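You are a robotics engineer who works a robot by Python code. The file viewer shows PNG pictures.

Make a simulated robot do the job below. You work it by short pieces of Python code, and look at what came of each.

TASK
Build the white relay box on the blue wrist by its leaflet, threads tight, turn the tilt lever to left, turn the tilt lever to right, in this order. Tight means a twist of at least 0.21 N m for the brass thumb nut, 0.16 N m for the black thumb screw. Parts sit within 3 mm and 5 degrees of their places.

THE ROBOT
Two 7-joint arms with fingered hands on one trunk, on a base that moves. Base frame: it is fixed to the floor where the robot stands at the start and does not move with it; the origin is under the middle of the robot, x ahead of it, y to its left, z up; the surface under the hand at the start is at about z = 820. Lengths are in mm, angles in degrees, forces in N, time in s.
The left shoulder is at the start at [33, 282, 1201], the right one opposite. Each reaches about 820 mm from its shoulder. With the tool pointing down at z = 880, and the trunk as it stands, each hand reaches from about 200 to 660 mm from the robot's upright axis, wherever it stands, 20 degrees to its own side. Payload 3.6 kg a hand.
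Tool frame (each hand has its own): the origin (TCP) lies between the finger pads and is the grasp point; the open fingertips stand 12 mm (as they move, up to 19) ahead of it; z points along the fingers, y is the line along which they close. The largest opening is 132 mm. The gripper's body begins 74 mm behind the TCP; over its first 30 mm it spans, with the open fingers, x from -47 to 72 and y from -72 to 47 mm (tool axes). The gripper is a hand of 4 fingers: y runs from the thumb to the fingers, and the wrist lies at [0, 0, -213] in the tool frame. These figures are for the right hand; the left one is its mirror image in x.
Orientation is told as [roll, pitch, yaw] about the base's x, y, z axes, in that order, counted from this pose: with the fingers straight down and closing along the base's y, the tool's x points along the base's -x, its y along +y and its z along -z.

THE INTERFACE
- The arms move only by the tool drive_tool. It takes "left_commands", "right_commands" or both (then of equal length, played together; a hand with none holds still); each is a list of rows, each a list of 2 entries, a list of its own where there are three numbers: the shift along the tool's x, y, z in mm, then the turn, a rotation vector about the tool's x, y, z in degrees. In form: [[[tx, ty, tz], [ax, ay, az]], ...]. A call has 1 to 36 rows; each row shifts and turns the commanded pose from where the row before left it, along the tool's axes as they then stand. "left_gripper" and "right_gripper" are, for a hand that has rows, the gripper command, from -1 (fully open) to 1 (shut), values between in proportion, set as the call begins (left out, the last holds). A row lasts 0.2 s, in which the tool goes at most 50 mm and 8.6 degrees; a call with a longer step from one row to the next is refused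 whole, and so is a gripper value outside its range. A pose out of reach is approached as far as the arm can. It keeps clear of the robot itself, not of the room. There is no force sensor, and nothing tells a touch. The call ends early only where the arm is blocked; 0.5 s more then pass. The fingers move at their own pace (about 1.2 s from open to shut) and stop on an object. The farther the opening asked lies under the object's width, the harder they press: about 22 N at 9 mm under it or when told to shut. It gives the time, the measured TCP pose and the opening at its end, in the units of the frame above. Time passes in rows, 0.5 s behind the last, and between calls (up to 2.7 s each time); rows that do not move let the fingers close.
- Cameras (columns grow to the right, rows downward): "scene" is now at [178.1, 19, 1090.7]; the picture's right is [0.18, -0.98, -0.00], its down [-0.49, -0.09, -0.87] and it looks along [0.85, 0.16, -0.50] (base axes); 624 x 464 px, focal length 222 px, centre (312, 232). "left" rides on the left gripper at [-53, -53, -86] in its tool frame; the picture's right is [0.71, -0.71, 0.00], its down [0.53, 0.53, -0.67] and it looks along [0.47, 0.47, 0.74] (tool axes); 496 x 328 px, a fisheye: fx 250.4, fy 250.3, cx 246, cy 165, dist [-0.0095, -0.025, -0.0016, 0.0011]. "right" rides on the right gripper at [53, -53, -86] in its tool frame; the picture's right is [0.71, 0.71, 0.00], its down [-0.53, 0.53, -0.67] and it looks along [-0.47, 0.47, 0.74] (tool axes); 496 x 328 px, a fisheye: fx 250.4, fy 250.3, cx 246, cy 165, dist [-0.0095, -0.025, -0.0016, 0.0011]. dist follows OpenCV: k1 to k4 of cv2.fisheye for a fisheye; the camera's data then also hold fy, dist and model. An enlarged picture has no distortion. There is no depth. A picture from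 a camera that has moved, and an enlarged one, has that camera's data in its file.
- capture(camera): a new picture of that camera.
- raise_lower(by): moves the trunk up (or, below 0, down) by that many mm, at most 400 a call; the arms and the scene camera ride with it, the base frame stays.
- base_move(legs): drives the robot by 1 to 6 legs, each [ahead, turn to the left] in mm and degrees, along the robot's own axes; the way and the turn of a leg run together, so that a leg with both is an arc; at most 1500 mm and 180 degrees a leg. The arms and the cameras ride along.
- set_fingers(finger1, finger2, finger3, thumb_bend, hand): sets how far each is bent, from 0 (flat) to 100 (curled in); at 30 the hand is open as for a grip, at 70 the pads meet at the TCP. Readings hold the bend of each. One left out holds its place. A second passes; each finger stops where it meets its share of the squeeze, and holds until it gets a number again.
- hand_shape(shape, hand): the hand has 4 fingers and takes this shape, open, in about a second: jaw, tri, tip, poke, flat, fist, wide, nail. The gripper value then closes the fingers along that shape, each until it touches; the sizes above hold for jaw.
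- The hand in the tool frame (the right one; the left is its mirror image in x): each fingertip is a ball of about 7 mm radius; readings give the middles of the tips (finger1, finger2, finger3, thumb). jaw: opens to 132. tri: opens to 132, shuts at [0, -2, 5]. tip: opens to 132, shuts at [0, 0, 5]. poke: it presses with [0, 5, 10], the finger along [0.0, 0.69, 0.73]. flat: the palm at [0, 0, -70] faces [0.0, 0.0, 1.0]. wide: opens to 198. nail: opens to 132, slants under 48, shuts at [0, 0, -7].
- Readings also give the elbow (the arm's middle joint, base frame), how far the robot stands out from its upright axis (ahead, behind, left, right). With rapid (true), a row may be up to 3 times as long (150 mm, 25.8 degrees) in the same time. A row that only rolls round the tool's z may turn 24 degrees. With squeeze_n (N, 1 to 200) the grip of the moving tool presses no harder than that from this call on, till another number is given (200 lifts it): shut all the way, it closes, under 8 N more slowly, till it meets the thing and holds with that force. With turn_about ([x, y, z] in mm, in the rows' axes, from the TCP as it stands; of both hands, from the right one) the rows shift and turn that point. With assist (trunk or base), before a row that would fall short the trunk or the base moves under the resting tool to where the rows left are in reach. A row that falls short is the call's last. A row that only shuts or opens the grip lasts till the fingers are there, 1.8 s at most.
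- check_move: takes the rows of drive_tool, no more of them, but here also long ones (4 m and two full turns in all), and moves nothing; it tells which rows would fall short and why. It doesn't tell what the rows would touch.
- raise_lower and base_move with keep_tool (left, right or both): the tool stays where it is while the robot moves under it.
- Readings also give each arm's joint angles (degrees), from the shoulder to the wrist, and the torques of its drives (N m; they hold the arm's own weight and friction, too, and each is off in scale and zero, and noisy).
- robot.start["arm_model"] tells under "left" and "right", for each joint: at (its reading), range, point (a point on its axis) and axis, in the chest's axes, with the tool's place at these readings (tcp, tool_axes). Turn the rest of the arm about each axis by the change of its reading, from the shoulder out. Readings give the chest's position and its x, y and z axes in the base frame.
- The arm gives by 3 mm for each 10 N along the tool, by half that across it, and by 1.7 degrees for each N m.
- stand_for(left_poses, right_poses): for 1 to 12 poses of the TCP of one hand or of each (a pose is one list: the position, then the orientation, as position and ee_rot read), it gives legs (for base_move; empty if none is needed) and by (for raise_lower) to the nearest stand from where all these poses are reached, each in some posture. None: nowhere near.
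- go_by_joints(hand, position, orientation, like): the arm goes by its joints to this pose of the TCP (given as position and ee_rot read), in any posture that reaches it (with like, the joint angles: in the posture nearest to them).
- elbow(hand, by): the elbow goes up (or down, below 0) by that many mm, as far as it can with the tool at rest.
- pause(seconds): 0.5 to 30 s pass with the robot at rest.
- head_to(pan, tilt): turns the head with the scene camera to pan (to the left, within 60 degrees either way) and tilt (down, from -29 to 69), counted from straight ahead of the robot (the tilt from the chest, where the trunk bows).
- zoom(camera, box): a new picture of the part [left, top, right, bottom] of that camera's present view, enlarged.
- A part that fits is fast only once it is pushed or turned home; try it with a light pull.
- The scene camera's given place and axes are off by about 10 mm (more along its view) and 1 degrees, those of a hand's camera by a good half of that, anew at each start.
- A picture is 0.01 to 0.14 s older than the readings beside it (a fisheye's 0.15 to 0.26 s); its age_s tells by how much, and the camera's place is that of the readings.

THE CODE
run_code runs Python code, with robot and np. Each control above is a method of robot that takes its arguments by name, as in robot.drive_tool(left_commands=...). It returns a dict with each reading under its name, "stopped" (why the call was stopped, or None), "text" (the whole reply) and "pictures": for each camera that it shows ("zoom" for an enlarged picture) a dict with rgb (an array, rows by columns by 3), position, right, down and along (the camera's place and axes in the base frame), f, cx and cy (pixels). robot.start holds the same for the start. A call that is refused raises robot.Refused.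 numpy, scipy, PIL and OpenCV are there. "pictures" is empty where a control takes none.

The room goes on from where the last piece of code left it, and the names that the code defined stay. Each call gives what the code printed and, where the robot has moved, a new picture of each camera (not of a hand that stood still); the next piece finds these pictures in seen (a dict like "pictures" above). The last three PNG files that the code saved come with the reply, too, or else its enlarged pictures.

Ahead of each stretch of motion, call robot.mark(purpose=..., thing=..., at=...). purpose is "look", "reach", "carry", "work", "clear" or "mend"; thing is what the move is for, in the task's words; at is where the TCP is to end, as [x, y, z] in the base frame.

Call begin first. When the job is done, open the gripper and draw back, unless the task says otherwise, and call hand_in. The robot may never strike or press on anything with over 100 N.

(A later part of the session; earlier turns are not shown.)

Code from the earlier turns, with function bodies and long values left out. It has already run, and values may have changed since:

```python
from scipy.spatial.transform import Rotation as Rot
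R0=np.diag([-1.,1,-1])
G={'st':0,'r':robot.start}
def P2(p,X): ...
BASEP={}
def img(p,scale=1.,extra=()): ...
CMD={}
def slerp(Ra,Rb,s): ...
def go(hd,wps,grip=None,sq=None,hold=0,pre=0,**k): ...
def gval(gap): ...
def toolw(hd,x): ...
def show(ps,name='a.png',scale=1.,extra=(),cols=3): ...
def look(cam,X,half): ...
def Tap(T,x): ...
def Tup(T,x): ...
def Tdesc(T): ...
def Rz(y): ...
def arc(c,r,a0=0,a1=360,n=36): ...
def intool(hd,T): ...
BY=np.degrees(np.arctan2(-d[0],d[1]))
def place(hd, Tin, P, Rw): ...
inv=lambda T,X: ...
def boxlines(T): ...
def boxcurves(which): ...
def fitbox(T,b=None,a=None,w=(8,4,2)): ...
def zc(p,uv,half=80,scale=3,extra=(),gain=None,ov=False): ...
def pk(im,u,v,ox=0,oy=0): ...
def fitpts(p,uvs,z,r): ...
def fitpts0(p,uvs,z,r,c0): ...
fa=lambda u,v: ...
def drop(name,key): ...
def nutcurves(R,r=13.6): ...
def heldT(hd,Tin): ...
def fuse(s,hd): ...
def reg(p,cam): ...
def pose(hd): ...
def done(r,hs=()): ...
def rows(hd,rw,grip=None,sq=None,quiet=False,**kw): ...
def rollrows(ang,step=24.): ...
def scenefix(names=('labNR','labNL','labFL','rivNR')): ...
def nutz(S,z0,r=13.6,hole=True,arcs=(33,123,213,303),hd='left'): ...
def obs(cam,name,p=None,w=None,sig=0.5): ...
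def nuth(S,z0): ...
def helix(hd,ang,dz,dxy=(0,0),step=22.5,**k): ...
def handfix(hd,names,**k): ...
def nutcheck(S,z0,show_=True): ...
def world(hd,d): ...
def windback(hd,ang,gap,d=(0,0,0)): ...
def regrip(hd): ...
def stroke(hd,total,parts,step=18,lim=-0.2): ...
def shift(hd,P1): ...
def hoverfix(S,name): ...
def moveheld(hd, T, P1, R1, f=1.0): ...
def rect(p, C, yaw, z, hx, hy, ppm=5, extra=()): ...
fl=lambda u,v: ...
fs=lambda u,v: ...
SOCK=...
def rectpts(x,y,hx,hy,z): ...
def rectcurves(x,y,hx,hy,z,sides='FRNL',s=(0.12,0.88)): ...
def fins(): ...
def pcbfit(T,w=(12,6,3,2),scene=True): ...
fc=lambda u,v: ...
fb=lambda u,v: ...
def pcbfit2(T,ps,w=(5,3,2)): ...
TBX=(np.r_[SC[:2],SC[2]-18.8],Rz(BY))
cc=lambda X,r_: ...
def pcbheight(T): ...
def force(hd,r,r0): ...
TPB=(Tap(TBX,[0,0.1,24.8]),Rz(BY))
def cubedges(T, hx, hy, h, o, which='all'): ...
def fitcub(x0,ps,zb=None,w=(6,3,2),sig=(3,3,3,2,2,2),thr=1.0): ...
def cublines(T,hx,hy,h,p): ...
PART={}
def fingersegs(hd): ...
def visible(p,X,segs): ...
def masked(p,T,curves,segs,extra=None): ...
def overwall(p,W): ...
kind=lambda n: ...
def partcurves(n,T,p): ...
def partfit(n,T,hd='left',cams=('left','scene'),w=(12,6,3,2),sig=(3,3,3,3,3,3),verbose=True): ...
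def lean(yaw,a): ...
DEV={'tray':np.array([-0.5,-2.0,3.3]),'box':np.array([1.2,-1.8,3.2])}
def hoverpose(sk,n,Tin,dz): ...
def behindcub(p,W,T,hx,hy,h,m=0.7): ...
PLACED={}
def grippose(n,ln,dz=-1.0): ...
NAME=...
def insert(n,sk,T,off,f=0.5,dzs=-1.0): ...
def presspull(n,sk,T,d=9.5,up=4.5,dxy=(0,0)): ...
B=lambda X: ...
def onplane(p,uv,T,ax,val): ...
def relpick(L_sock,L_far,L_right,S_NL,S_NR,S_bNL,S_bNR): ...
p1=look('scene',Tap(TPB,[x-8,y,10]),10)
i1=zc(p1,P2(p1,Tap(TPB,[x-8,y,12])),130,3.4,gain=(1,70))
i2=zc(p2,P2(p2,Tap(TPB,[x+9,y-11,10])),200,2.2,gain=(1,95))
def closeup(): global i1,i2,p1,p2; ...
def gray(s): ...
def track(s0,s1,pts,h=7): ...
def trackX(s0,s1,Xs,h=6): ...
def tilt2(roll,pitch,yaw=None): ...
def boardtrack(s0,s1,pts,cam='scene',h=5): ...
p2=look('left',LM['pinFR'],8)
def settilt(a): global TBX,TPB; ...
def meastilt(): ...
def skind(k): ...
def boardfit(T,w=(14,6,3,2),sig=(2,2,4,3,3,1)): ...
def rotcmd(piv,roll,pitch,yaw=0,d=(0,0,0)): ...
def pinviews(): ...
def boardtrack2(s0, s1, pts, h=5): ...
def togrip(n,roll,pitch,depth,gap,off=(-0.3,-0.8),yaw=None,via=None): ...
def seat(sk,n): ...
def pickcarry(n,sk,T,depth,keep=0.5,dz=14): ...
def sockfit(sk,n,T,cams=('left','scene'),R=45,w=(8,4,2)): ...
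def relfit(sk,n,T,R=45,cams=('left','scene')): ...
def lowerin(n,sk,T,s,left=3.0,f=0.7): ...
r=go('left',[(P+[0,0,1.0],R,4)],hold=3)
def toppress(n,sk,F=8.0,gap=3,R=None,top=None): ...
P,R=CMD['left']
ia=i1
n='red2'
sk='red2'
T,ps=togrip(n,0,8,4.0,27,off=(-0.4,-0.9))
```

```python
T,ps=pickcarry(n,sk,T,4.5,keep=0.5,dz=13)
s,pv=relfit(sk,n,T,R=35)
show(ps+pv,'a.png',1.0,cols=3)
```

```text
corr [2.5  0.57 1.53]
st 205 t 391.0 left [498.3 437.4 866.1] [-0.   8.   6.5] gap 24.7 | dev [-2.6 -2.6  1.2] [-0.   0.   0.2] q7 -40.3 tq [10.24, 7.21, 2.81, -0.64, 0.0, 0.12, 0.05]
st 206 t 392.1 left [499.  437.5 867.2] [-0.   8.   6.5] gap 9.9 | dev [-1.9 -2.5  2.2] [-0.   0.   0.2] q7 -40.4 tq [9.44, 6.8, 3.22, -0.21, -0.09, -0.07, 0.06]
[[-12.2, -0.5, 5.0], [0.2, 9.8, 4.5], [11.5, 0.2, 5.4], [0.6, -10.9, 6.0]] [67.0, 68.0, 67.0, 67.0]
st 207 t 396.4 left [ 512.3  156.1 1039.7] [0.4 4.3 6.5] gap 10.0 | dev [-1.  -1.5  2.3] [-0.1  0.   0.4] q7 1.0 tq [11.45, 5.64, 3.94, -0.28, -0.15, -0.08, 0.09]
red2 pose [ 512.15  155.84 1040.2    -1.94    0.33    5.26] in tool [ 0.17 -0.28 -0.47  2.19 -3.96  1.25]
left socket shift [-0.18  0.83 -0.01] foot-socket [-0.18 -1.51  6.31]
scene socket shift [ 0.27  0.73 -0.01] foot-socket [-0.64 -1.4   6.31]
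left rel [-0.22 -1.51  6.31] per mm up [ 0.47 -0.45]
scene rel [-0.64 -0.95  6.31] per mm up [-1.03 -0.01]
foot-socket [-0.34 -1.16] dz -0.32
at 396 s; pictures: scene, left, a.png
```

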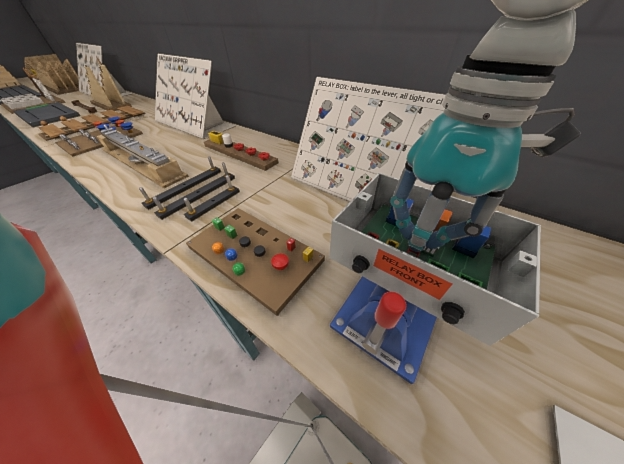

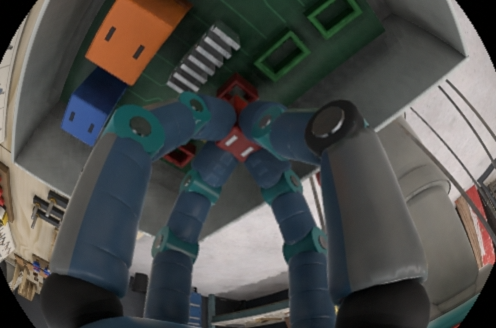

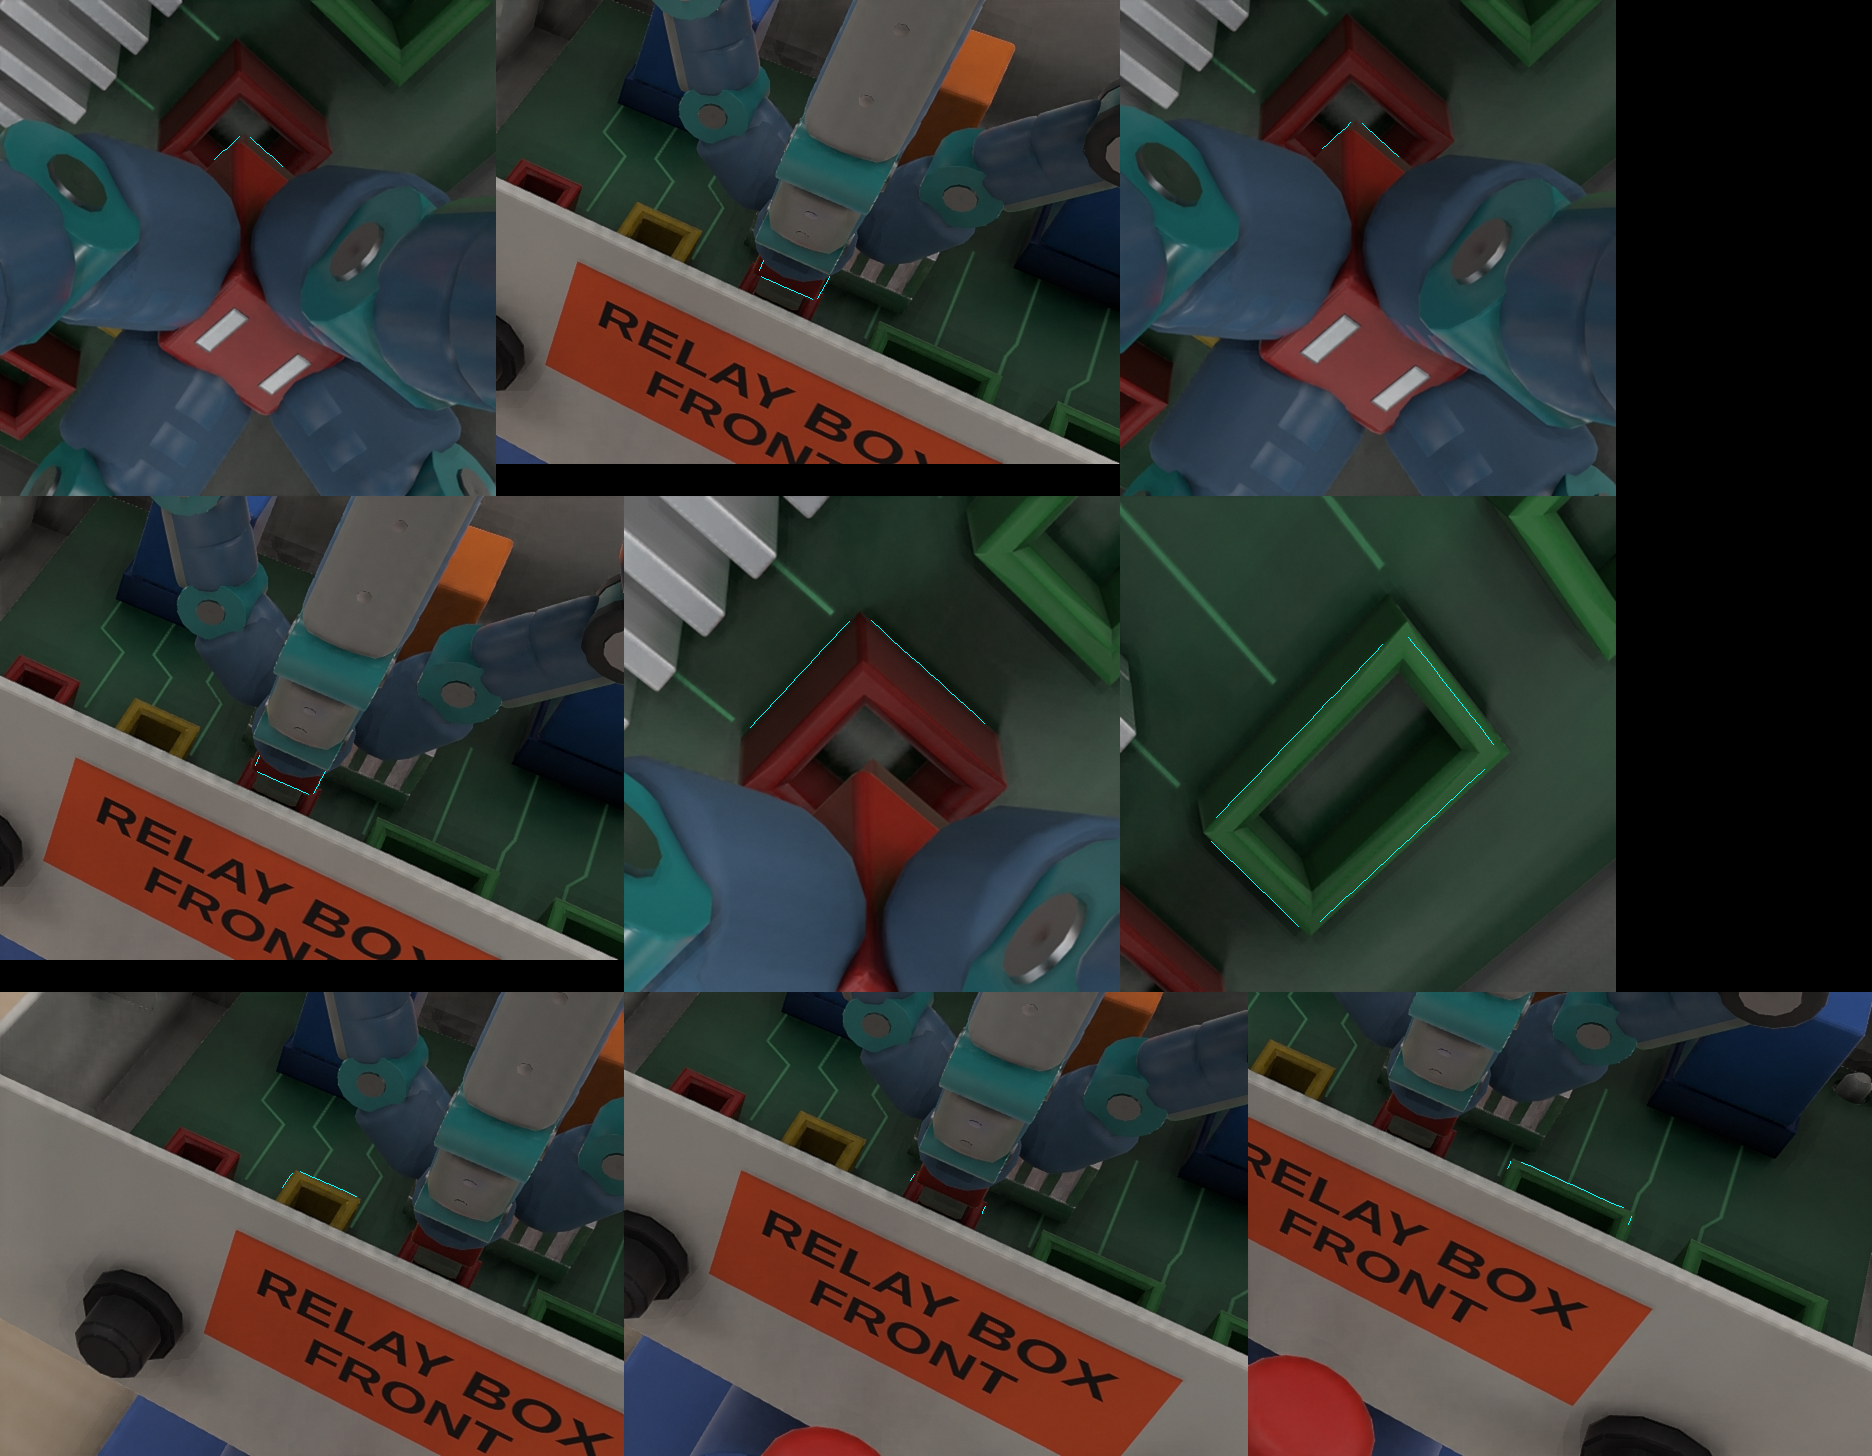

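```python
def closeup():
    global p1,p2,i1,i2
    x,y=SOCK[sk][:2];hx,hy=SOCK[sk][2:]
    X1=Tap(TPB,[x-2,y,18]);X2=Tap(TPB,[x+hx-2,y-hy+2,10]);p1=look('scene',X1,10);p2=look('left',X2,8)
    i1=zc(p1,P2(p1,X1),130,2.8,gain=(1,85));i2=zc(p2,P2(p2,X2),200,1.8,gain=(1,95))
    show([i1,i2],'a.png',cols=2)
T,ps,e=lowerin(n,sk,T,s,left=1.5,f=0.5)
closeup()
```

```text
height 12.966809074820048
st 208 t 398.5 left [ 513.4  155.8 1030.6] [1.8 4.2 7.4] gap 10.1 | dev [ 0.  -2.4  4.7] [0.  0.1 0.5] q7 1.6 tq [9.59, 4.89, 2.66, -0.9, -0.41, 0.1, 0.1]
F [ 0.7  0.4 -5.7]
red2 pose [ 512.84  156.11 1031.67   -0.5     0.15    6.73] in tool [ 0.61  0.45 -0.98  2.22 -4.07  0.6 ]
err [0.66 0.9  4.76]
at 398 s; pictures: scene, left, a.png
```

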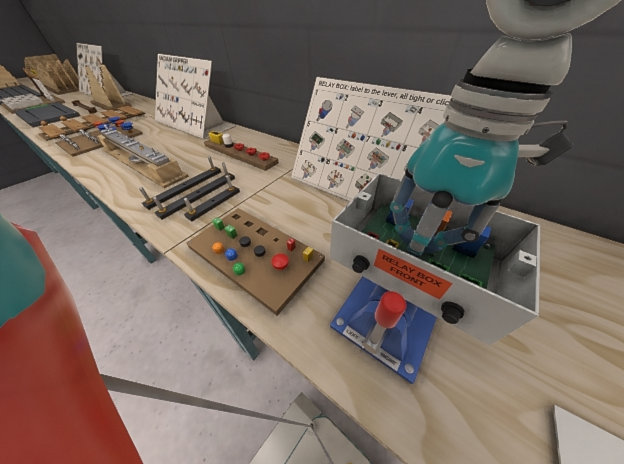

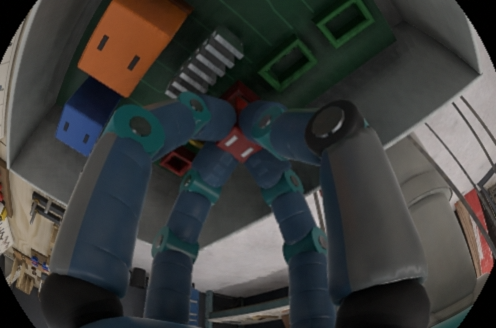

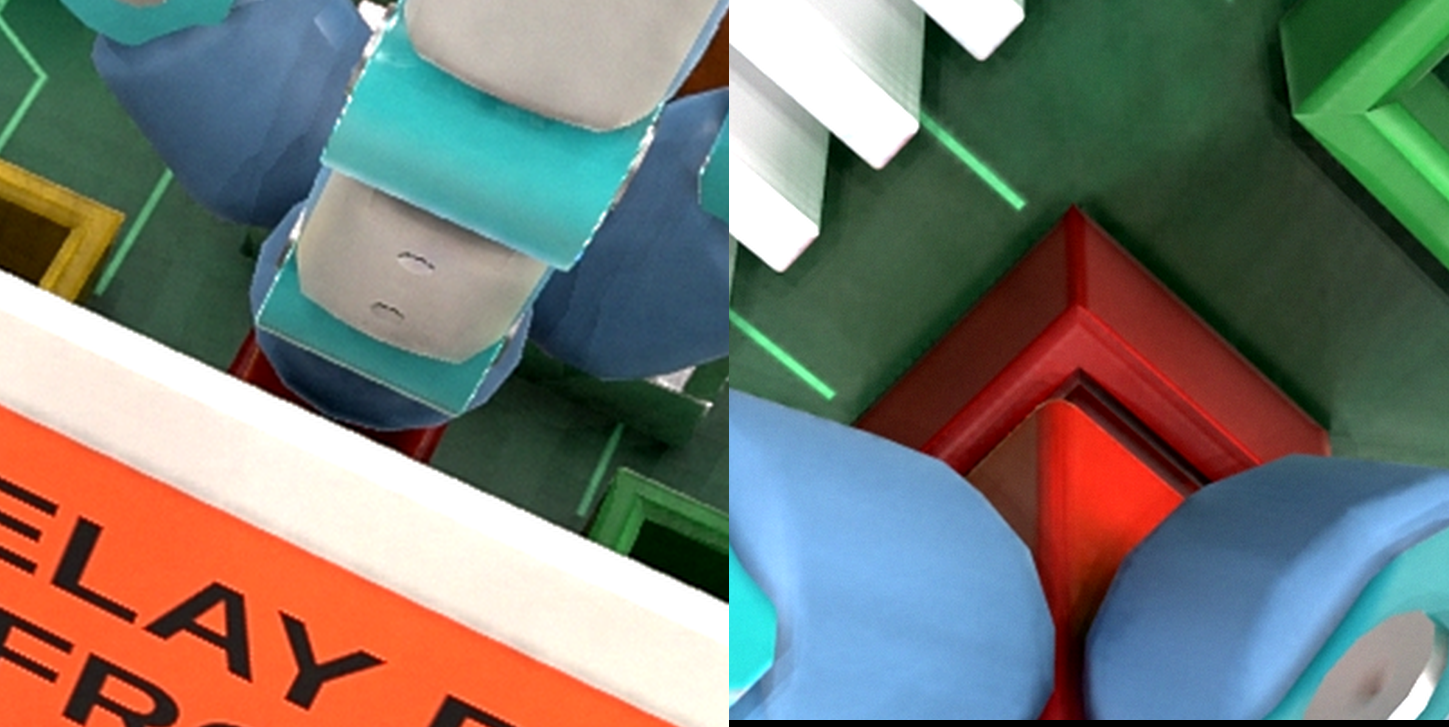

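```python
def toppress(n,sk,e,F=8.0,gap=1.5,R=None):
    robot.mark(purpose='work',thing=NAME[kind(n)],at=list(map(float,seat(sk,n)+[0,0,12])))
    top=seat(sk,n)+np.array([0.6*e[0],0.6*e[1],0]);R=lean(BY-0.5,0) if R is None else R;h=e[2]
    P,Rc=CMD['left'];dv=pose('left')[0]-P;dv[2]=3.0;P1=top+[0,0,h+15.5]-dv
    return top,R,P1
def release_press(n,sk,e,gap=None,fingers=None,away=(0,0),F=8.0,R=None):
    P,Rc=CMD['left'];top,R,P1=toppress(n,sk,e,R=R);h=e[2]
    go('left',[(P+[0,0,2.3],Rc,3)]);P,Rc=CMD['left']
    if fingers is not None: r=done(robot.set_fingers(hand='left',**fingers),['left']);print(r['left_fingertips'])
    r=go('left',[(P+[away[0],away[1],4],Rc,3),(P+[away[0],away[1],9],Rc,5),(P1,R,6)],grip=None if gap is None else gval(gap),ease=False)
    r=go('left',[],grip=gval(1.5),hold=1);G['r1']=r
    P,R=CMD['left'];c=top-pose('left')[0];print('corr',c[:2])
    r=go('left',[(P+c*[1,1,0]+[0,0,-2],R,2.5),(P+c+[0.4,0,12-F],R,3)],hold=1);print('F',force('left',r,G['r1']),'tips above seat',pose('left')[0][2]-12-top[2])
release_press(n,sk,e,gap=17.5)
closeup()
```

```text
st 209 t 399.2 left [ 513.3  156.1 1030.9] [1.8 4.2 7.5] gap 10.1 | dev [-0.1 -2.1  2.6] [0.  0.1 0.5] q7 1.7 tq [11.08, 6.06, 3.55, -0.89, -0.32, 0.36, 0.09]
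st 210 t 400.5 left [ 511.6  156.5 1046.8] [ 0.2 -0.1  7. ] gap 17.3 | dev [-1.  -1.7  2.6] [ 0.2 -0.   0.7] q7 7.2 tq [11.11, 5.53, 3.67, -0.02, -0.22, -0.16, 0.17]
st 211 t 401.8 left [ 511.2  156.6 1046.4] [0.2 0.  6.9] gap 0.2 | dev [-1.4 -1.5  2.2] [0.2 0.  0.7] q7 7.1 tq [11.25, 4.8, 3.9, -0.31, -0.2, -0.04, 0.09]
corr [ 1.37 -0.87]
st 212 t 403.5 left [ 512.2  154.  1038.8] [ 0.2 -0.1  6.8] gap 0.2 | dev [-2.2 -3.3 10.1] [ 0.2 -0.1  0.5] q7 6.7 tq [5.68, 1.78, 0.72, -2.21, -0.96, -1.17, 0.15]
F [  4.4  -5.6 -21.5] tips above seat -0.12674300652361126
at 404 s; pictures: scene, left, a.png
```

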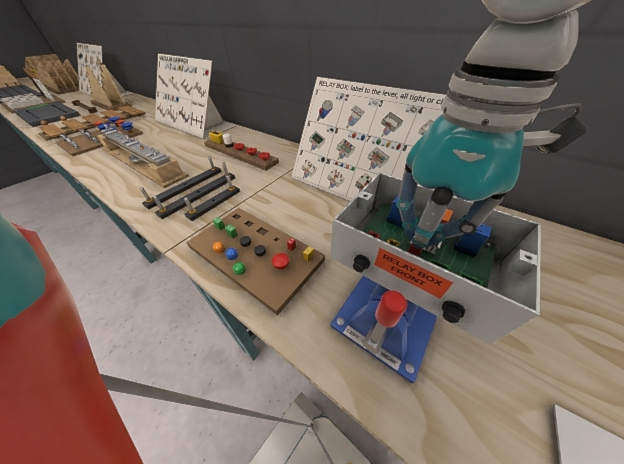

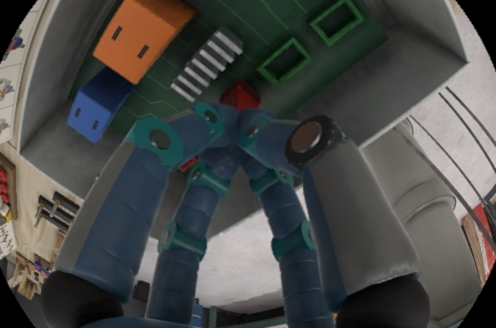

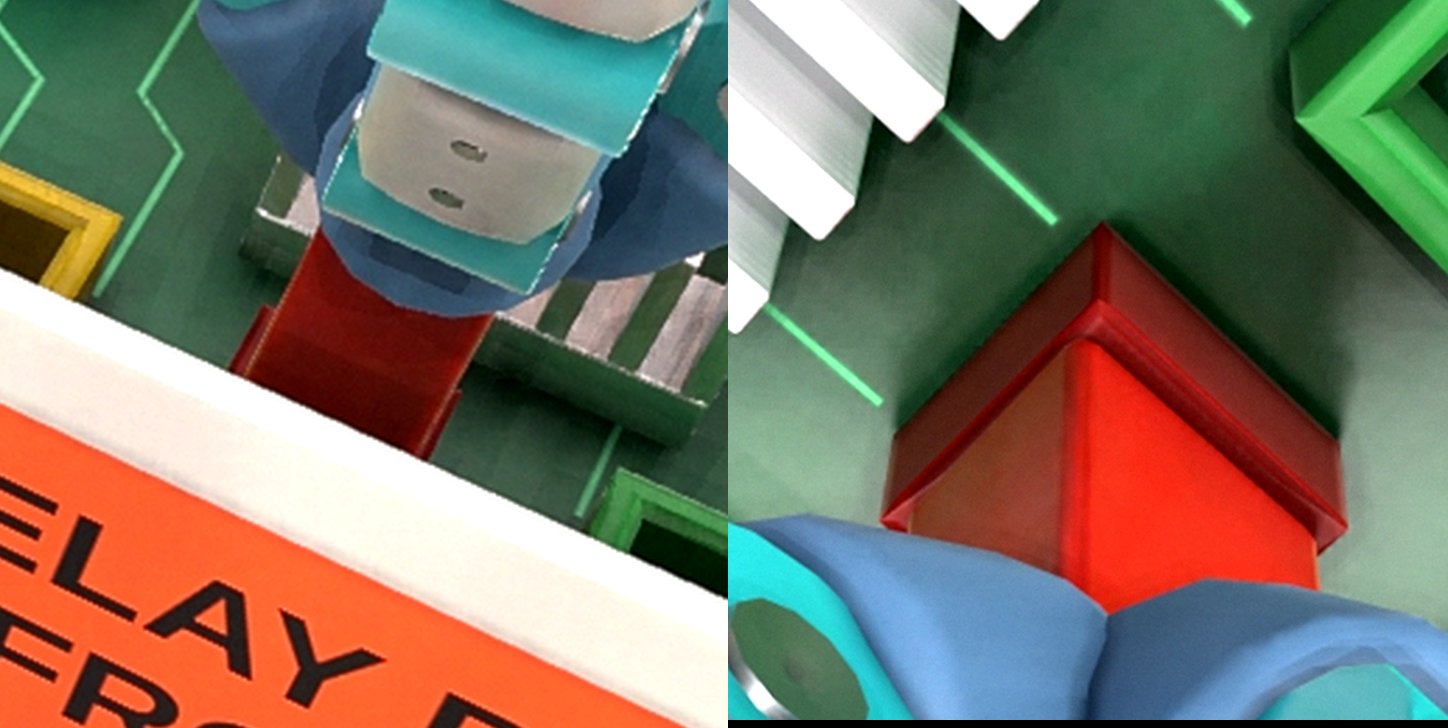

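```python
PLACED['red2']='red2'
def togrip(n,roll,pitch,depth,gap,off=(-0.3,-0.8),yaw=None):
    x=PART[n];top=np.array([x[0]+off[0],x[1]+off[1],x[2]]);Rg=tilt2(roll,pitch,yaw);Pg=top-[0,0,depth]-Rg@[0,0,5.]-DEV['tray']
    robot.mark(purpose='reach',thing=NAME[kind(n)],at=list(map(float,Pg+DEV['tray'])))
    P,R=CMD['left'];zt=1068
    wps=[([P[0],P[1],1058],R,14),([P[0]-3,max(P[1]+30,235),zt],slerp(R,Rg,0.3)),([(P[0]+Pg[0])/2,max(345,min(360,Pg[1])),zt-10],Rg),(Pg+[0,0,55],Rg),(Pg+[0,0,22],Rg,25),(Pg,Rg,12)]
    r=go('left',wps[:1],ease=False);r=go('left',wps[1:],grip=gval(gap),rnd=1.0,hold=3)
    T,ps=partfit(n,(top,Rz(x[3])));print(r['left_fingertips']);return T,ps
def checkplaced(names,cams=('scene',)):
    out=[]
    for k in names:
        T,ps=partfit(PLACED[k],(seat(k,PLACED[k]),TPB[1]),cams=cams,sig=(0.5,0.5,1,1.5,1.5,1),verbose=False);print(k,np.round(inv((seat(k,PLACED[k]),TPB[1]),T[0]),1),np.round(np.degrees(Rot.from_matrix(TPB[1].T@T[1]).as_rotvec()),1));out+=ps
    return out
n='yellow';sk='yellow';DEV['tray']=np.array([-2.3,-2.5,2.2])
T,ps=togrip(n,-7,10,4.3,30,off=(-0.2,-0.6))
ms=meastilt();pc=checkplaced(['red2'])
show(ps+pc,'a.png',1.0)
```

```text
st 213 t 404.6 left [ 514.2  155.7 1061.2] [0.3 0.  7. ] gap 0.2 | dev [-0.1 -1.6  3.2] [0.3 0.  0.7] q7 6.5 tq [11.03, 4.55, 3.88, -0.93, -0.13, -0.06, 0.1]
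st 214 t 407.8 left [510.2 342.3 866. ] [-6.9 10.   5.5] gap 30.9 | dev [-0.3 -2.4  1.4] [0.2 0.1 0.4] q7 -37.5 tq [10.52, 7.03, 2.92, 0.72, -0.11, -0.05, 0.15]
yellow pose [508.01 342.3  865.77  -0.58   0.8    6.85] in tool [ 2.15  0.27  0.57 -6.15 -9.29 -0.23]
[[-21.4, 0.9, 5.3], [-0.3, 20.2, 5.5], [22.1, -0.7, 4.9], [0.2, -21.8, 5.3]]
lugL 0.49 [-0.1 -0.3] 1.0
lugR 0.49 [ 1.3 -1.1] 0.89
red2 [-0.2  0.2 -0. ] [-1.  -2.7  0.4]
at 408 s; pictures: scene, left, a.png
```

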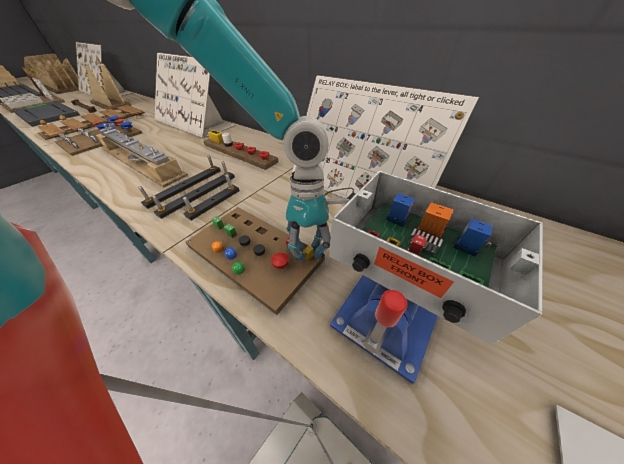

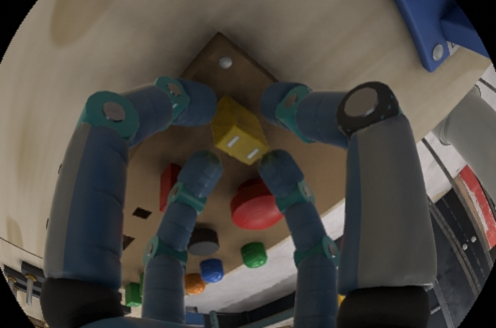

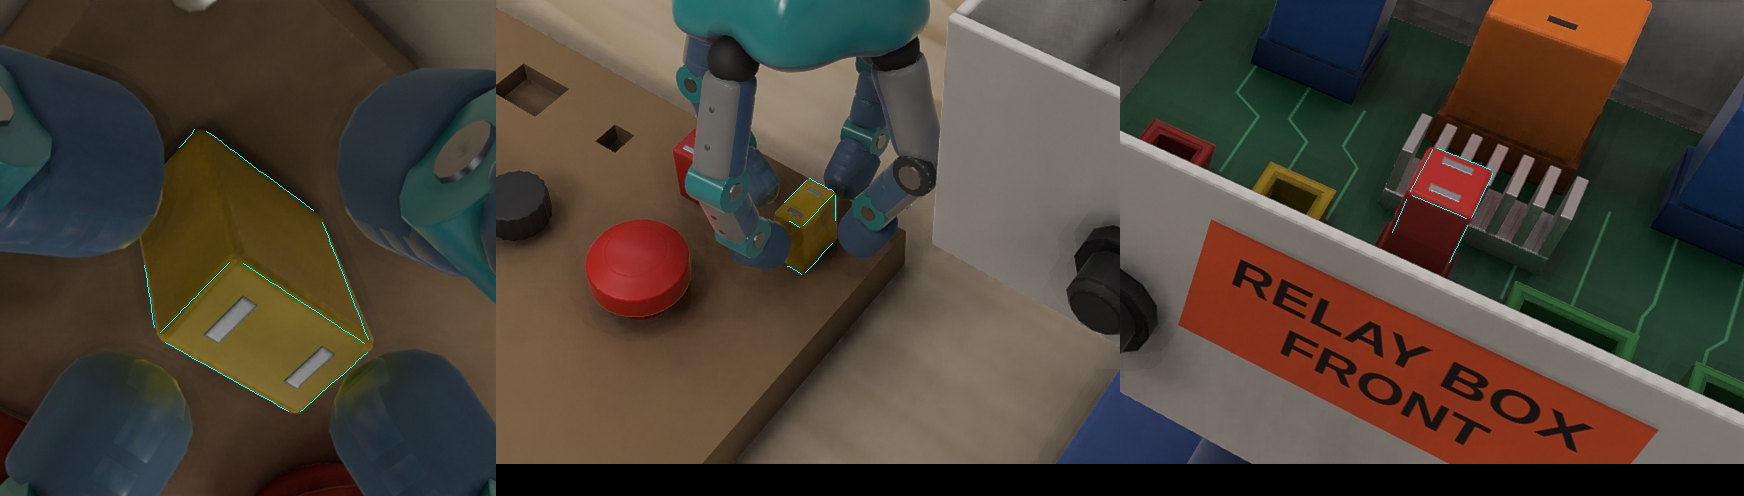

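```python
print('camera in box frame',inv(TBX,toolw('left',[-53,-53,-86])))
def pickcarry(n,sk,T,depth,keep=0.5,dz=13):
    P,R=CMD['left'];tip=toolw('left',[0,0,5.]);c=Tap(T,[0,0,-depth])-tip;print('corr',c)
    if np.linalg.norm(c)>1.5: go('left',[(P+c*0.9,R,3)])
    r=go('left',[],grip=1,hold=1);print(r['left_fingertips'],r['left_bend'])
    robot.mark(purpose='carry',thing=NAME[kind(n)],at=list(map(float,seat(sk,n))))
    Rin=intool('left',T)[1];Rin=slerp(Rin,R0.T,1-keep);Tin=(np.array([0,0,5.])+Rin@[0,0,depth],Rin)
    Ph,Rh=place('left',Tin,seat(sk,n)+[0,0,dz],TPB[1]);Ph=Ph-DEV['box'];Rh=Rz(-0.4)@Rh;P,R=CMD['left']
    mid=[(P[0]+Ph[0])/2,350,1040] if P[1]>360 else [P[0],P[1]+3,1030]
    wps=[(P+[0,0,14],R,8),(P+[0,2,55],R),(mid,R),([Ph[0],285,1088],Rh),([Ph[0],Ph[1]+10,1088],Rh),(Ph,Rh,20)]
    r=go('left',wps,rnd=1.0,hold=3);G['r0']=r
    T,ps=partfit(n,heldT('left',Tin));return T,ps
T,ps=pickcarry(n,sk,T,5.0)
s,pv=relfit(sk,n,T,R=10)
show(ps+pv[2:],'a.png',1.0,cols=2)
```

```text
camera in box frame [ 57.24 146.84 -21.01]
corr [-1.5   0.61 -0.32]
st 215 t 408.5 left [508.  343.5 865.4] [-6.9 10.   5.5] gap 30.9 | dev [-1.2 -1.7  1.1] [0.2 0.1 0.5] q7 -37.3 tq [10.9, 7.21, 2.98, 0.84, -0.17, -0.06, 0.16]
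st 216 t 410.1 left [508.  343.2 866. ] [-6.9 10.   5.5] gap 11.7 | dev [-1.3 -2.1  1.7] [0.2 0.1 0.4] q7 -37.2 tq [10.06, 5.63, 3.04, 0.57, -0.01, 0.07, 0.17]
[[-14.2, 0.5, 4.0], [-0.2, 9.1, 4.6], [13.5, 0.7, 5.3], [-0.1, -10.6, 5.7]] [66.0, 69.0, 66.0, 67.0]
st 217 t 413.6 left [ 508.5  183.3 1039.2] [-2.6  4.9  6.1] gap 11.7 | dev [-1.4 -2.7  1.7] [-0.   0.3  0.2] q7 -1.7 tq [11.4, 5.76, 3.84, 0.02, -0.1, -0.07, 0.1]
yellow pose [ 508.58  183.16 1038.18    0.52   -0.08    6.66] in tool [-0.17 -0.13  1.06 -3.07 -5.02 -0.3 ]
left socket shift [-0.23  0.42 -0.  ] foot-socket [-0.2  -0.39  3.64]
scene socket shift [0. 0. 0.] foot-socket [-0.42  0.02  3.63]
left rel [-0.19 -0.39  3.64] per mm up [ 0.45 -0.41]
scene rel [-0.42  0.03  3.63] per mm up [-1.02 -0.14]
foot-socket [-0.25 -0.13] dz -0.18
at 414 s; pictures: scene, left, a.png
```

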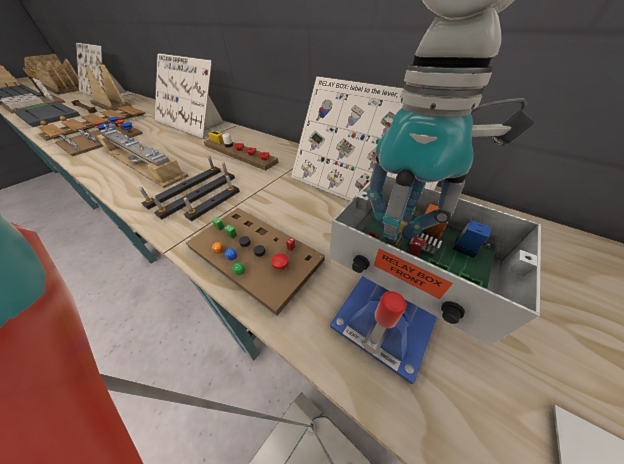

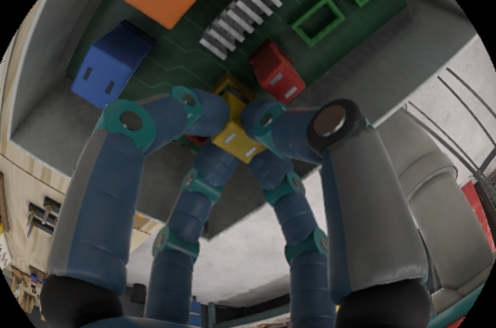

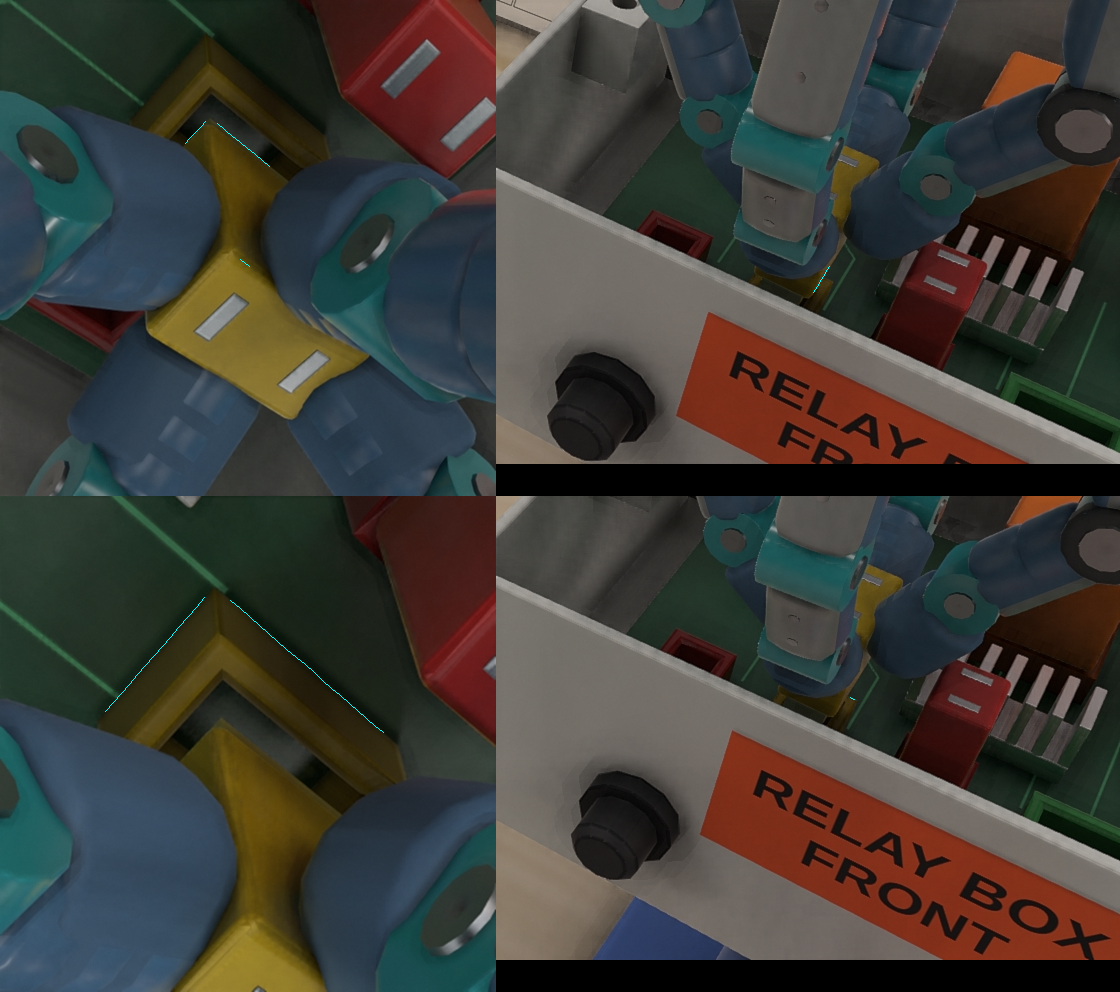

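```python
def bendfor(r): return float(30+(72.6-r)/1.65)
def release_press(n,sk,e,gap=None,fingers=None,away=(0,0),F=7.5,R=None):
    P,Rc=CMD['left'];top,R,P1=toppress(n,sk,e,R=R);h=e[2]
    go('left',[(P+[0,0,2.3],Rc,3)]);P,Rc=CMD['left']
    if fingers is not None: r=done(robot.set_fingers(hand='left',**fingers),['left']);print(r['left_fingertips'])
    r=go('left',[(P+[away[0],away[1],4],Rc,3),(P+[away[0],away[1],9],Rc,5),(P1,R,6)],grip=None if gap is None else gval(gap),ease=False)
    r=go('left',[],grip=gval(2),hold=1);G['r1']=r
    P,R=CMD['left'];c=top-pose('left')[0];print('corr',c[:2]);c[:2]*=0.6
    r=go('left',[(P+c*[1,1,0]+[0,0,-2],R,2.5),(P+c+[0,0.7,12-F],R,3)],hold=1);print('F',force('left',r,G['r1']),'tips above seat',pose('left')[0][2]-12-top[2])
T,ps,e=lowerin(n,sk,T,s,left=1.5,f=0.3)
closeup();ims=[i1,i2]
if e[2]<6.0:
    release_press(n,sk,e,fingers=dict(finger1=bendfor(18.6),finger3=bendfor(17.9),finger2=bendfor(15),thumb_bend=bendfor(13.9)))
    closeup();ims+=[i1,i2]
show(ims,'a.png',cols=2)
```

```text
height 10.452107147769766
st 218 t 415.3 left [ 508.9  183.3 1032. ] [-2.5  5.   6.1] gap 11.7 | dev [-1.3 -2.9  3.4] [0.1 0.4 0.1] q7 -2.0 tq [10.27, 4.09, 3.45, -1.1, -0.4, -0.48, 0.09]
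F [ 1.7 -2.6 -6. ]
yellow pose [ 508.91  182.91 1031.7     1.86    0.08    6.15] in tool [-0.01 -0.36  0.32 -4.39 -4.92  0.17]
err [ 0.08 -0.36  4.15]
st 219 t 415.8 left [ 508.9  184.5 1033.1] [-2.5  5.   6.1] gap 11.7 | dev [-1.3 -1.7  2.2] [0.  0.3 0.2] q7 -2.0 tq [11.23, 5.72, 3.63, -0.28, -0.34, -0.14, 0.12]
st 220 t 417.0 left [ 509.4  182.9 1033.3] [-2.6  5.   6.1] gap 10.0 | dev [-0.7 -3.3  2.4] [-0.   0.4  0.2] q7 -1.9 tq [10.76, 4.4, 3.64, -0.36, -0.18, -0.2, 0.18]
[[-20.2, 0.1, 5.0], [-0.3, 17.5, 4.4], [19.9, 0.6, 5.0], [0.4, -14.1, 4.9]]
st 221 t 418.3 left [ 510.1  183.6 1047. ] [0.1 0.  6.7] gap 9.7 | dev [-0.1 -2.3  2.8] [0.1 0.  0.5] q7 5.9 tq [11.18, 5.2, 3.72, -0.41, -0.12, -0.04, 0.04]
st 222 t 419.6 left [ 510.   183.4 1047.2] [0.1 0.  6.7] gap 0.3 | dev [-0.1 -2.5  3. ] [0.1 0.  0.5] q7 5.8 tq [11.06, 4.98, 3.8, -0.35, -0.16, -0.05, 0.15]
corr [-1.14 -0.38]
st 223 t 421.7 left [ 509.2  184.4 1031.1] [0.1 0.  6.7] gap 0.3 | dev [-0.3 -2.   2. ] [0.1 0.  0.4] q7 6.3 tq [10.67, 4.42, 3.65, -0.45, -0.2, -0.18, 0.11]
F [ 0.2 -0.8 -1.7] tips above seat -8.426909046457467
at 422 s; pictures: scene, left, a.png
```

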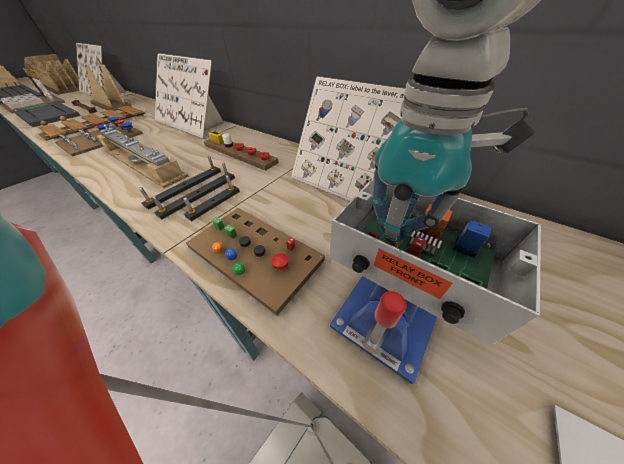

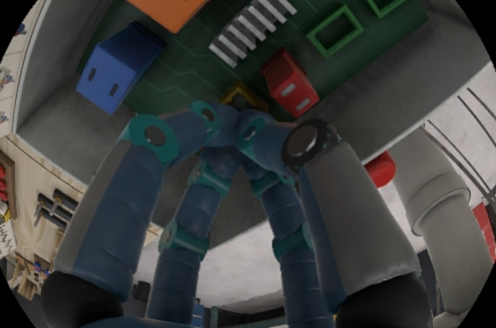

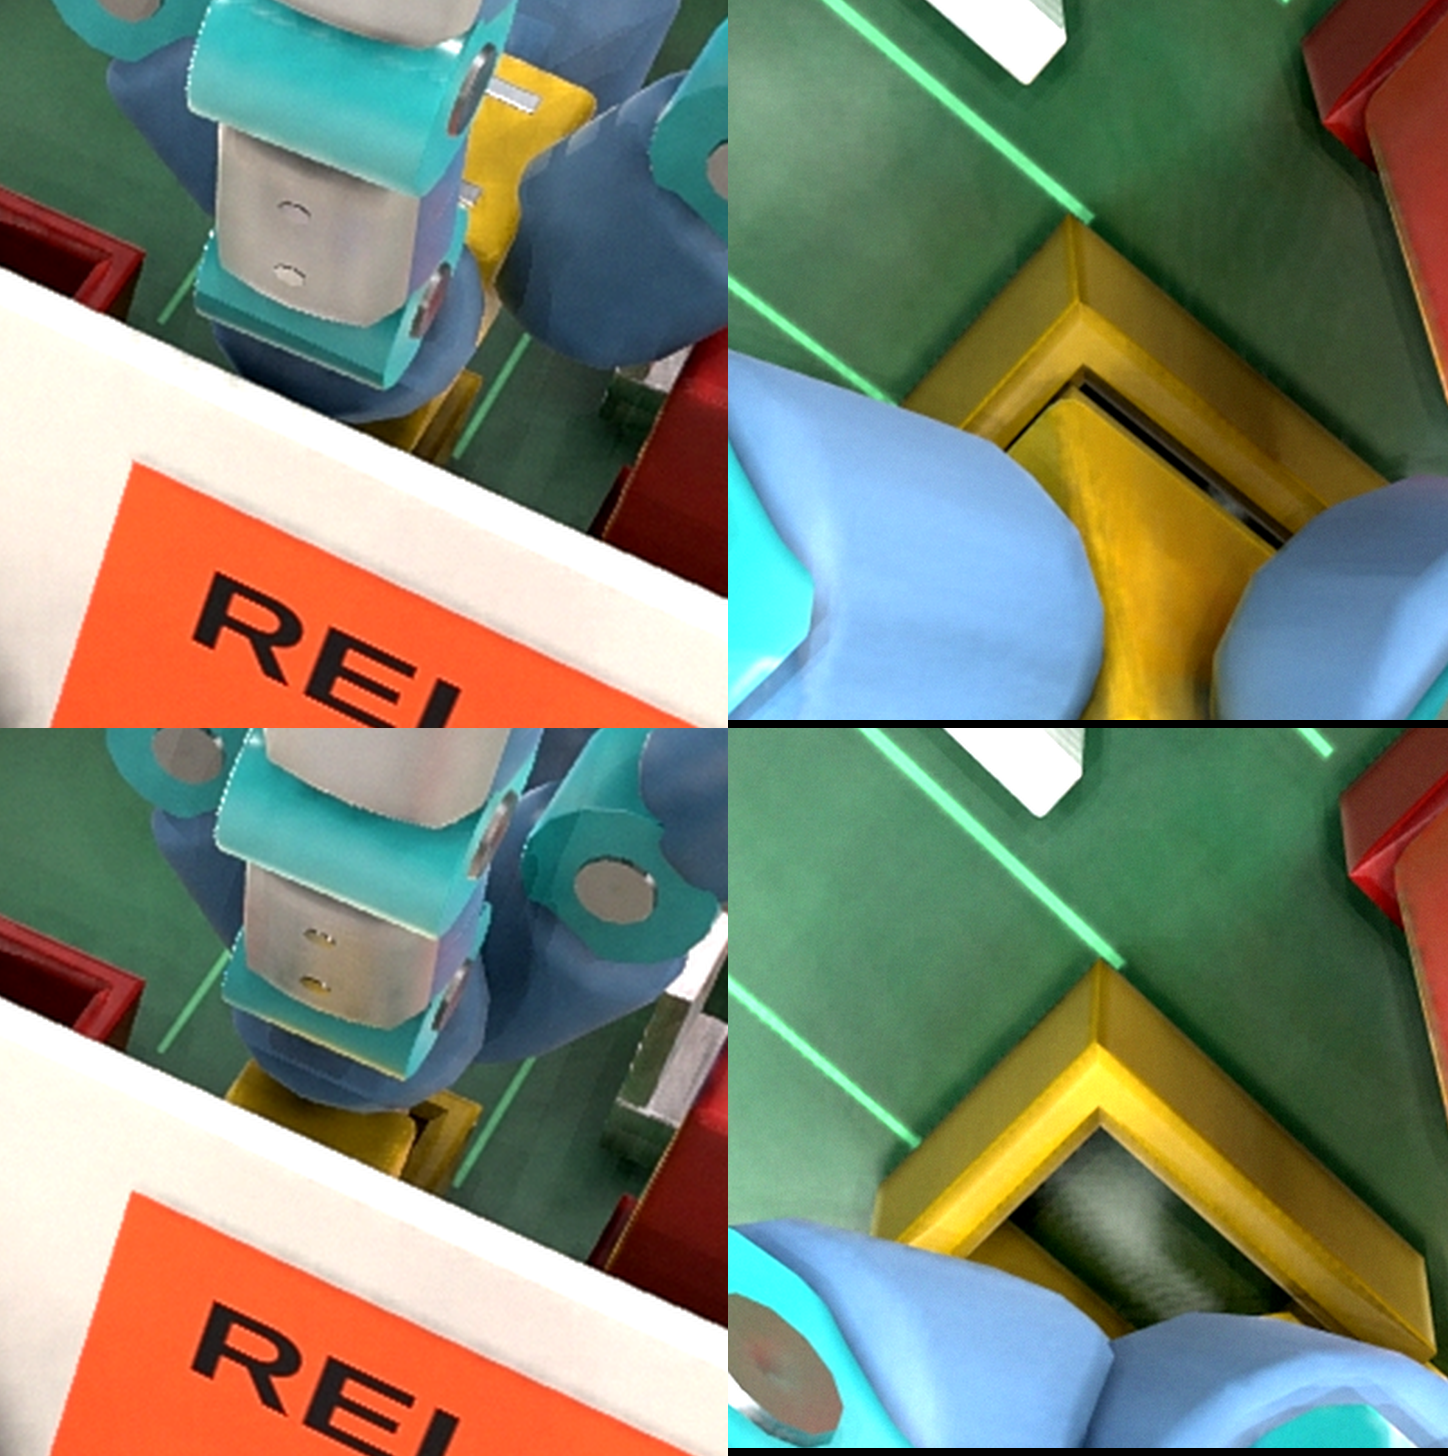

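```python
show([zc(BASEP[(s,'left')],(240,135),75,3,gain=(1,98)) for s in(218,219,220,221,222,223) if (s,'left') in BASEP],'a.png',cols=3)
X=Tap(TPB,[-42,33.5,12]);show([img(look('left',X,40),1.6),img(look('scene',X,30),1.4)],'b.png')
```

```text
at 422 s; pictures: a.png, b.png
```

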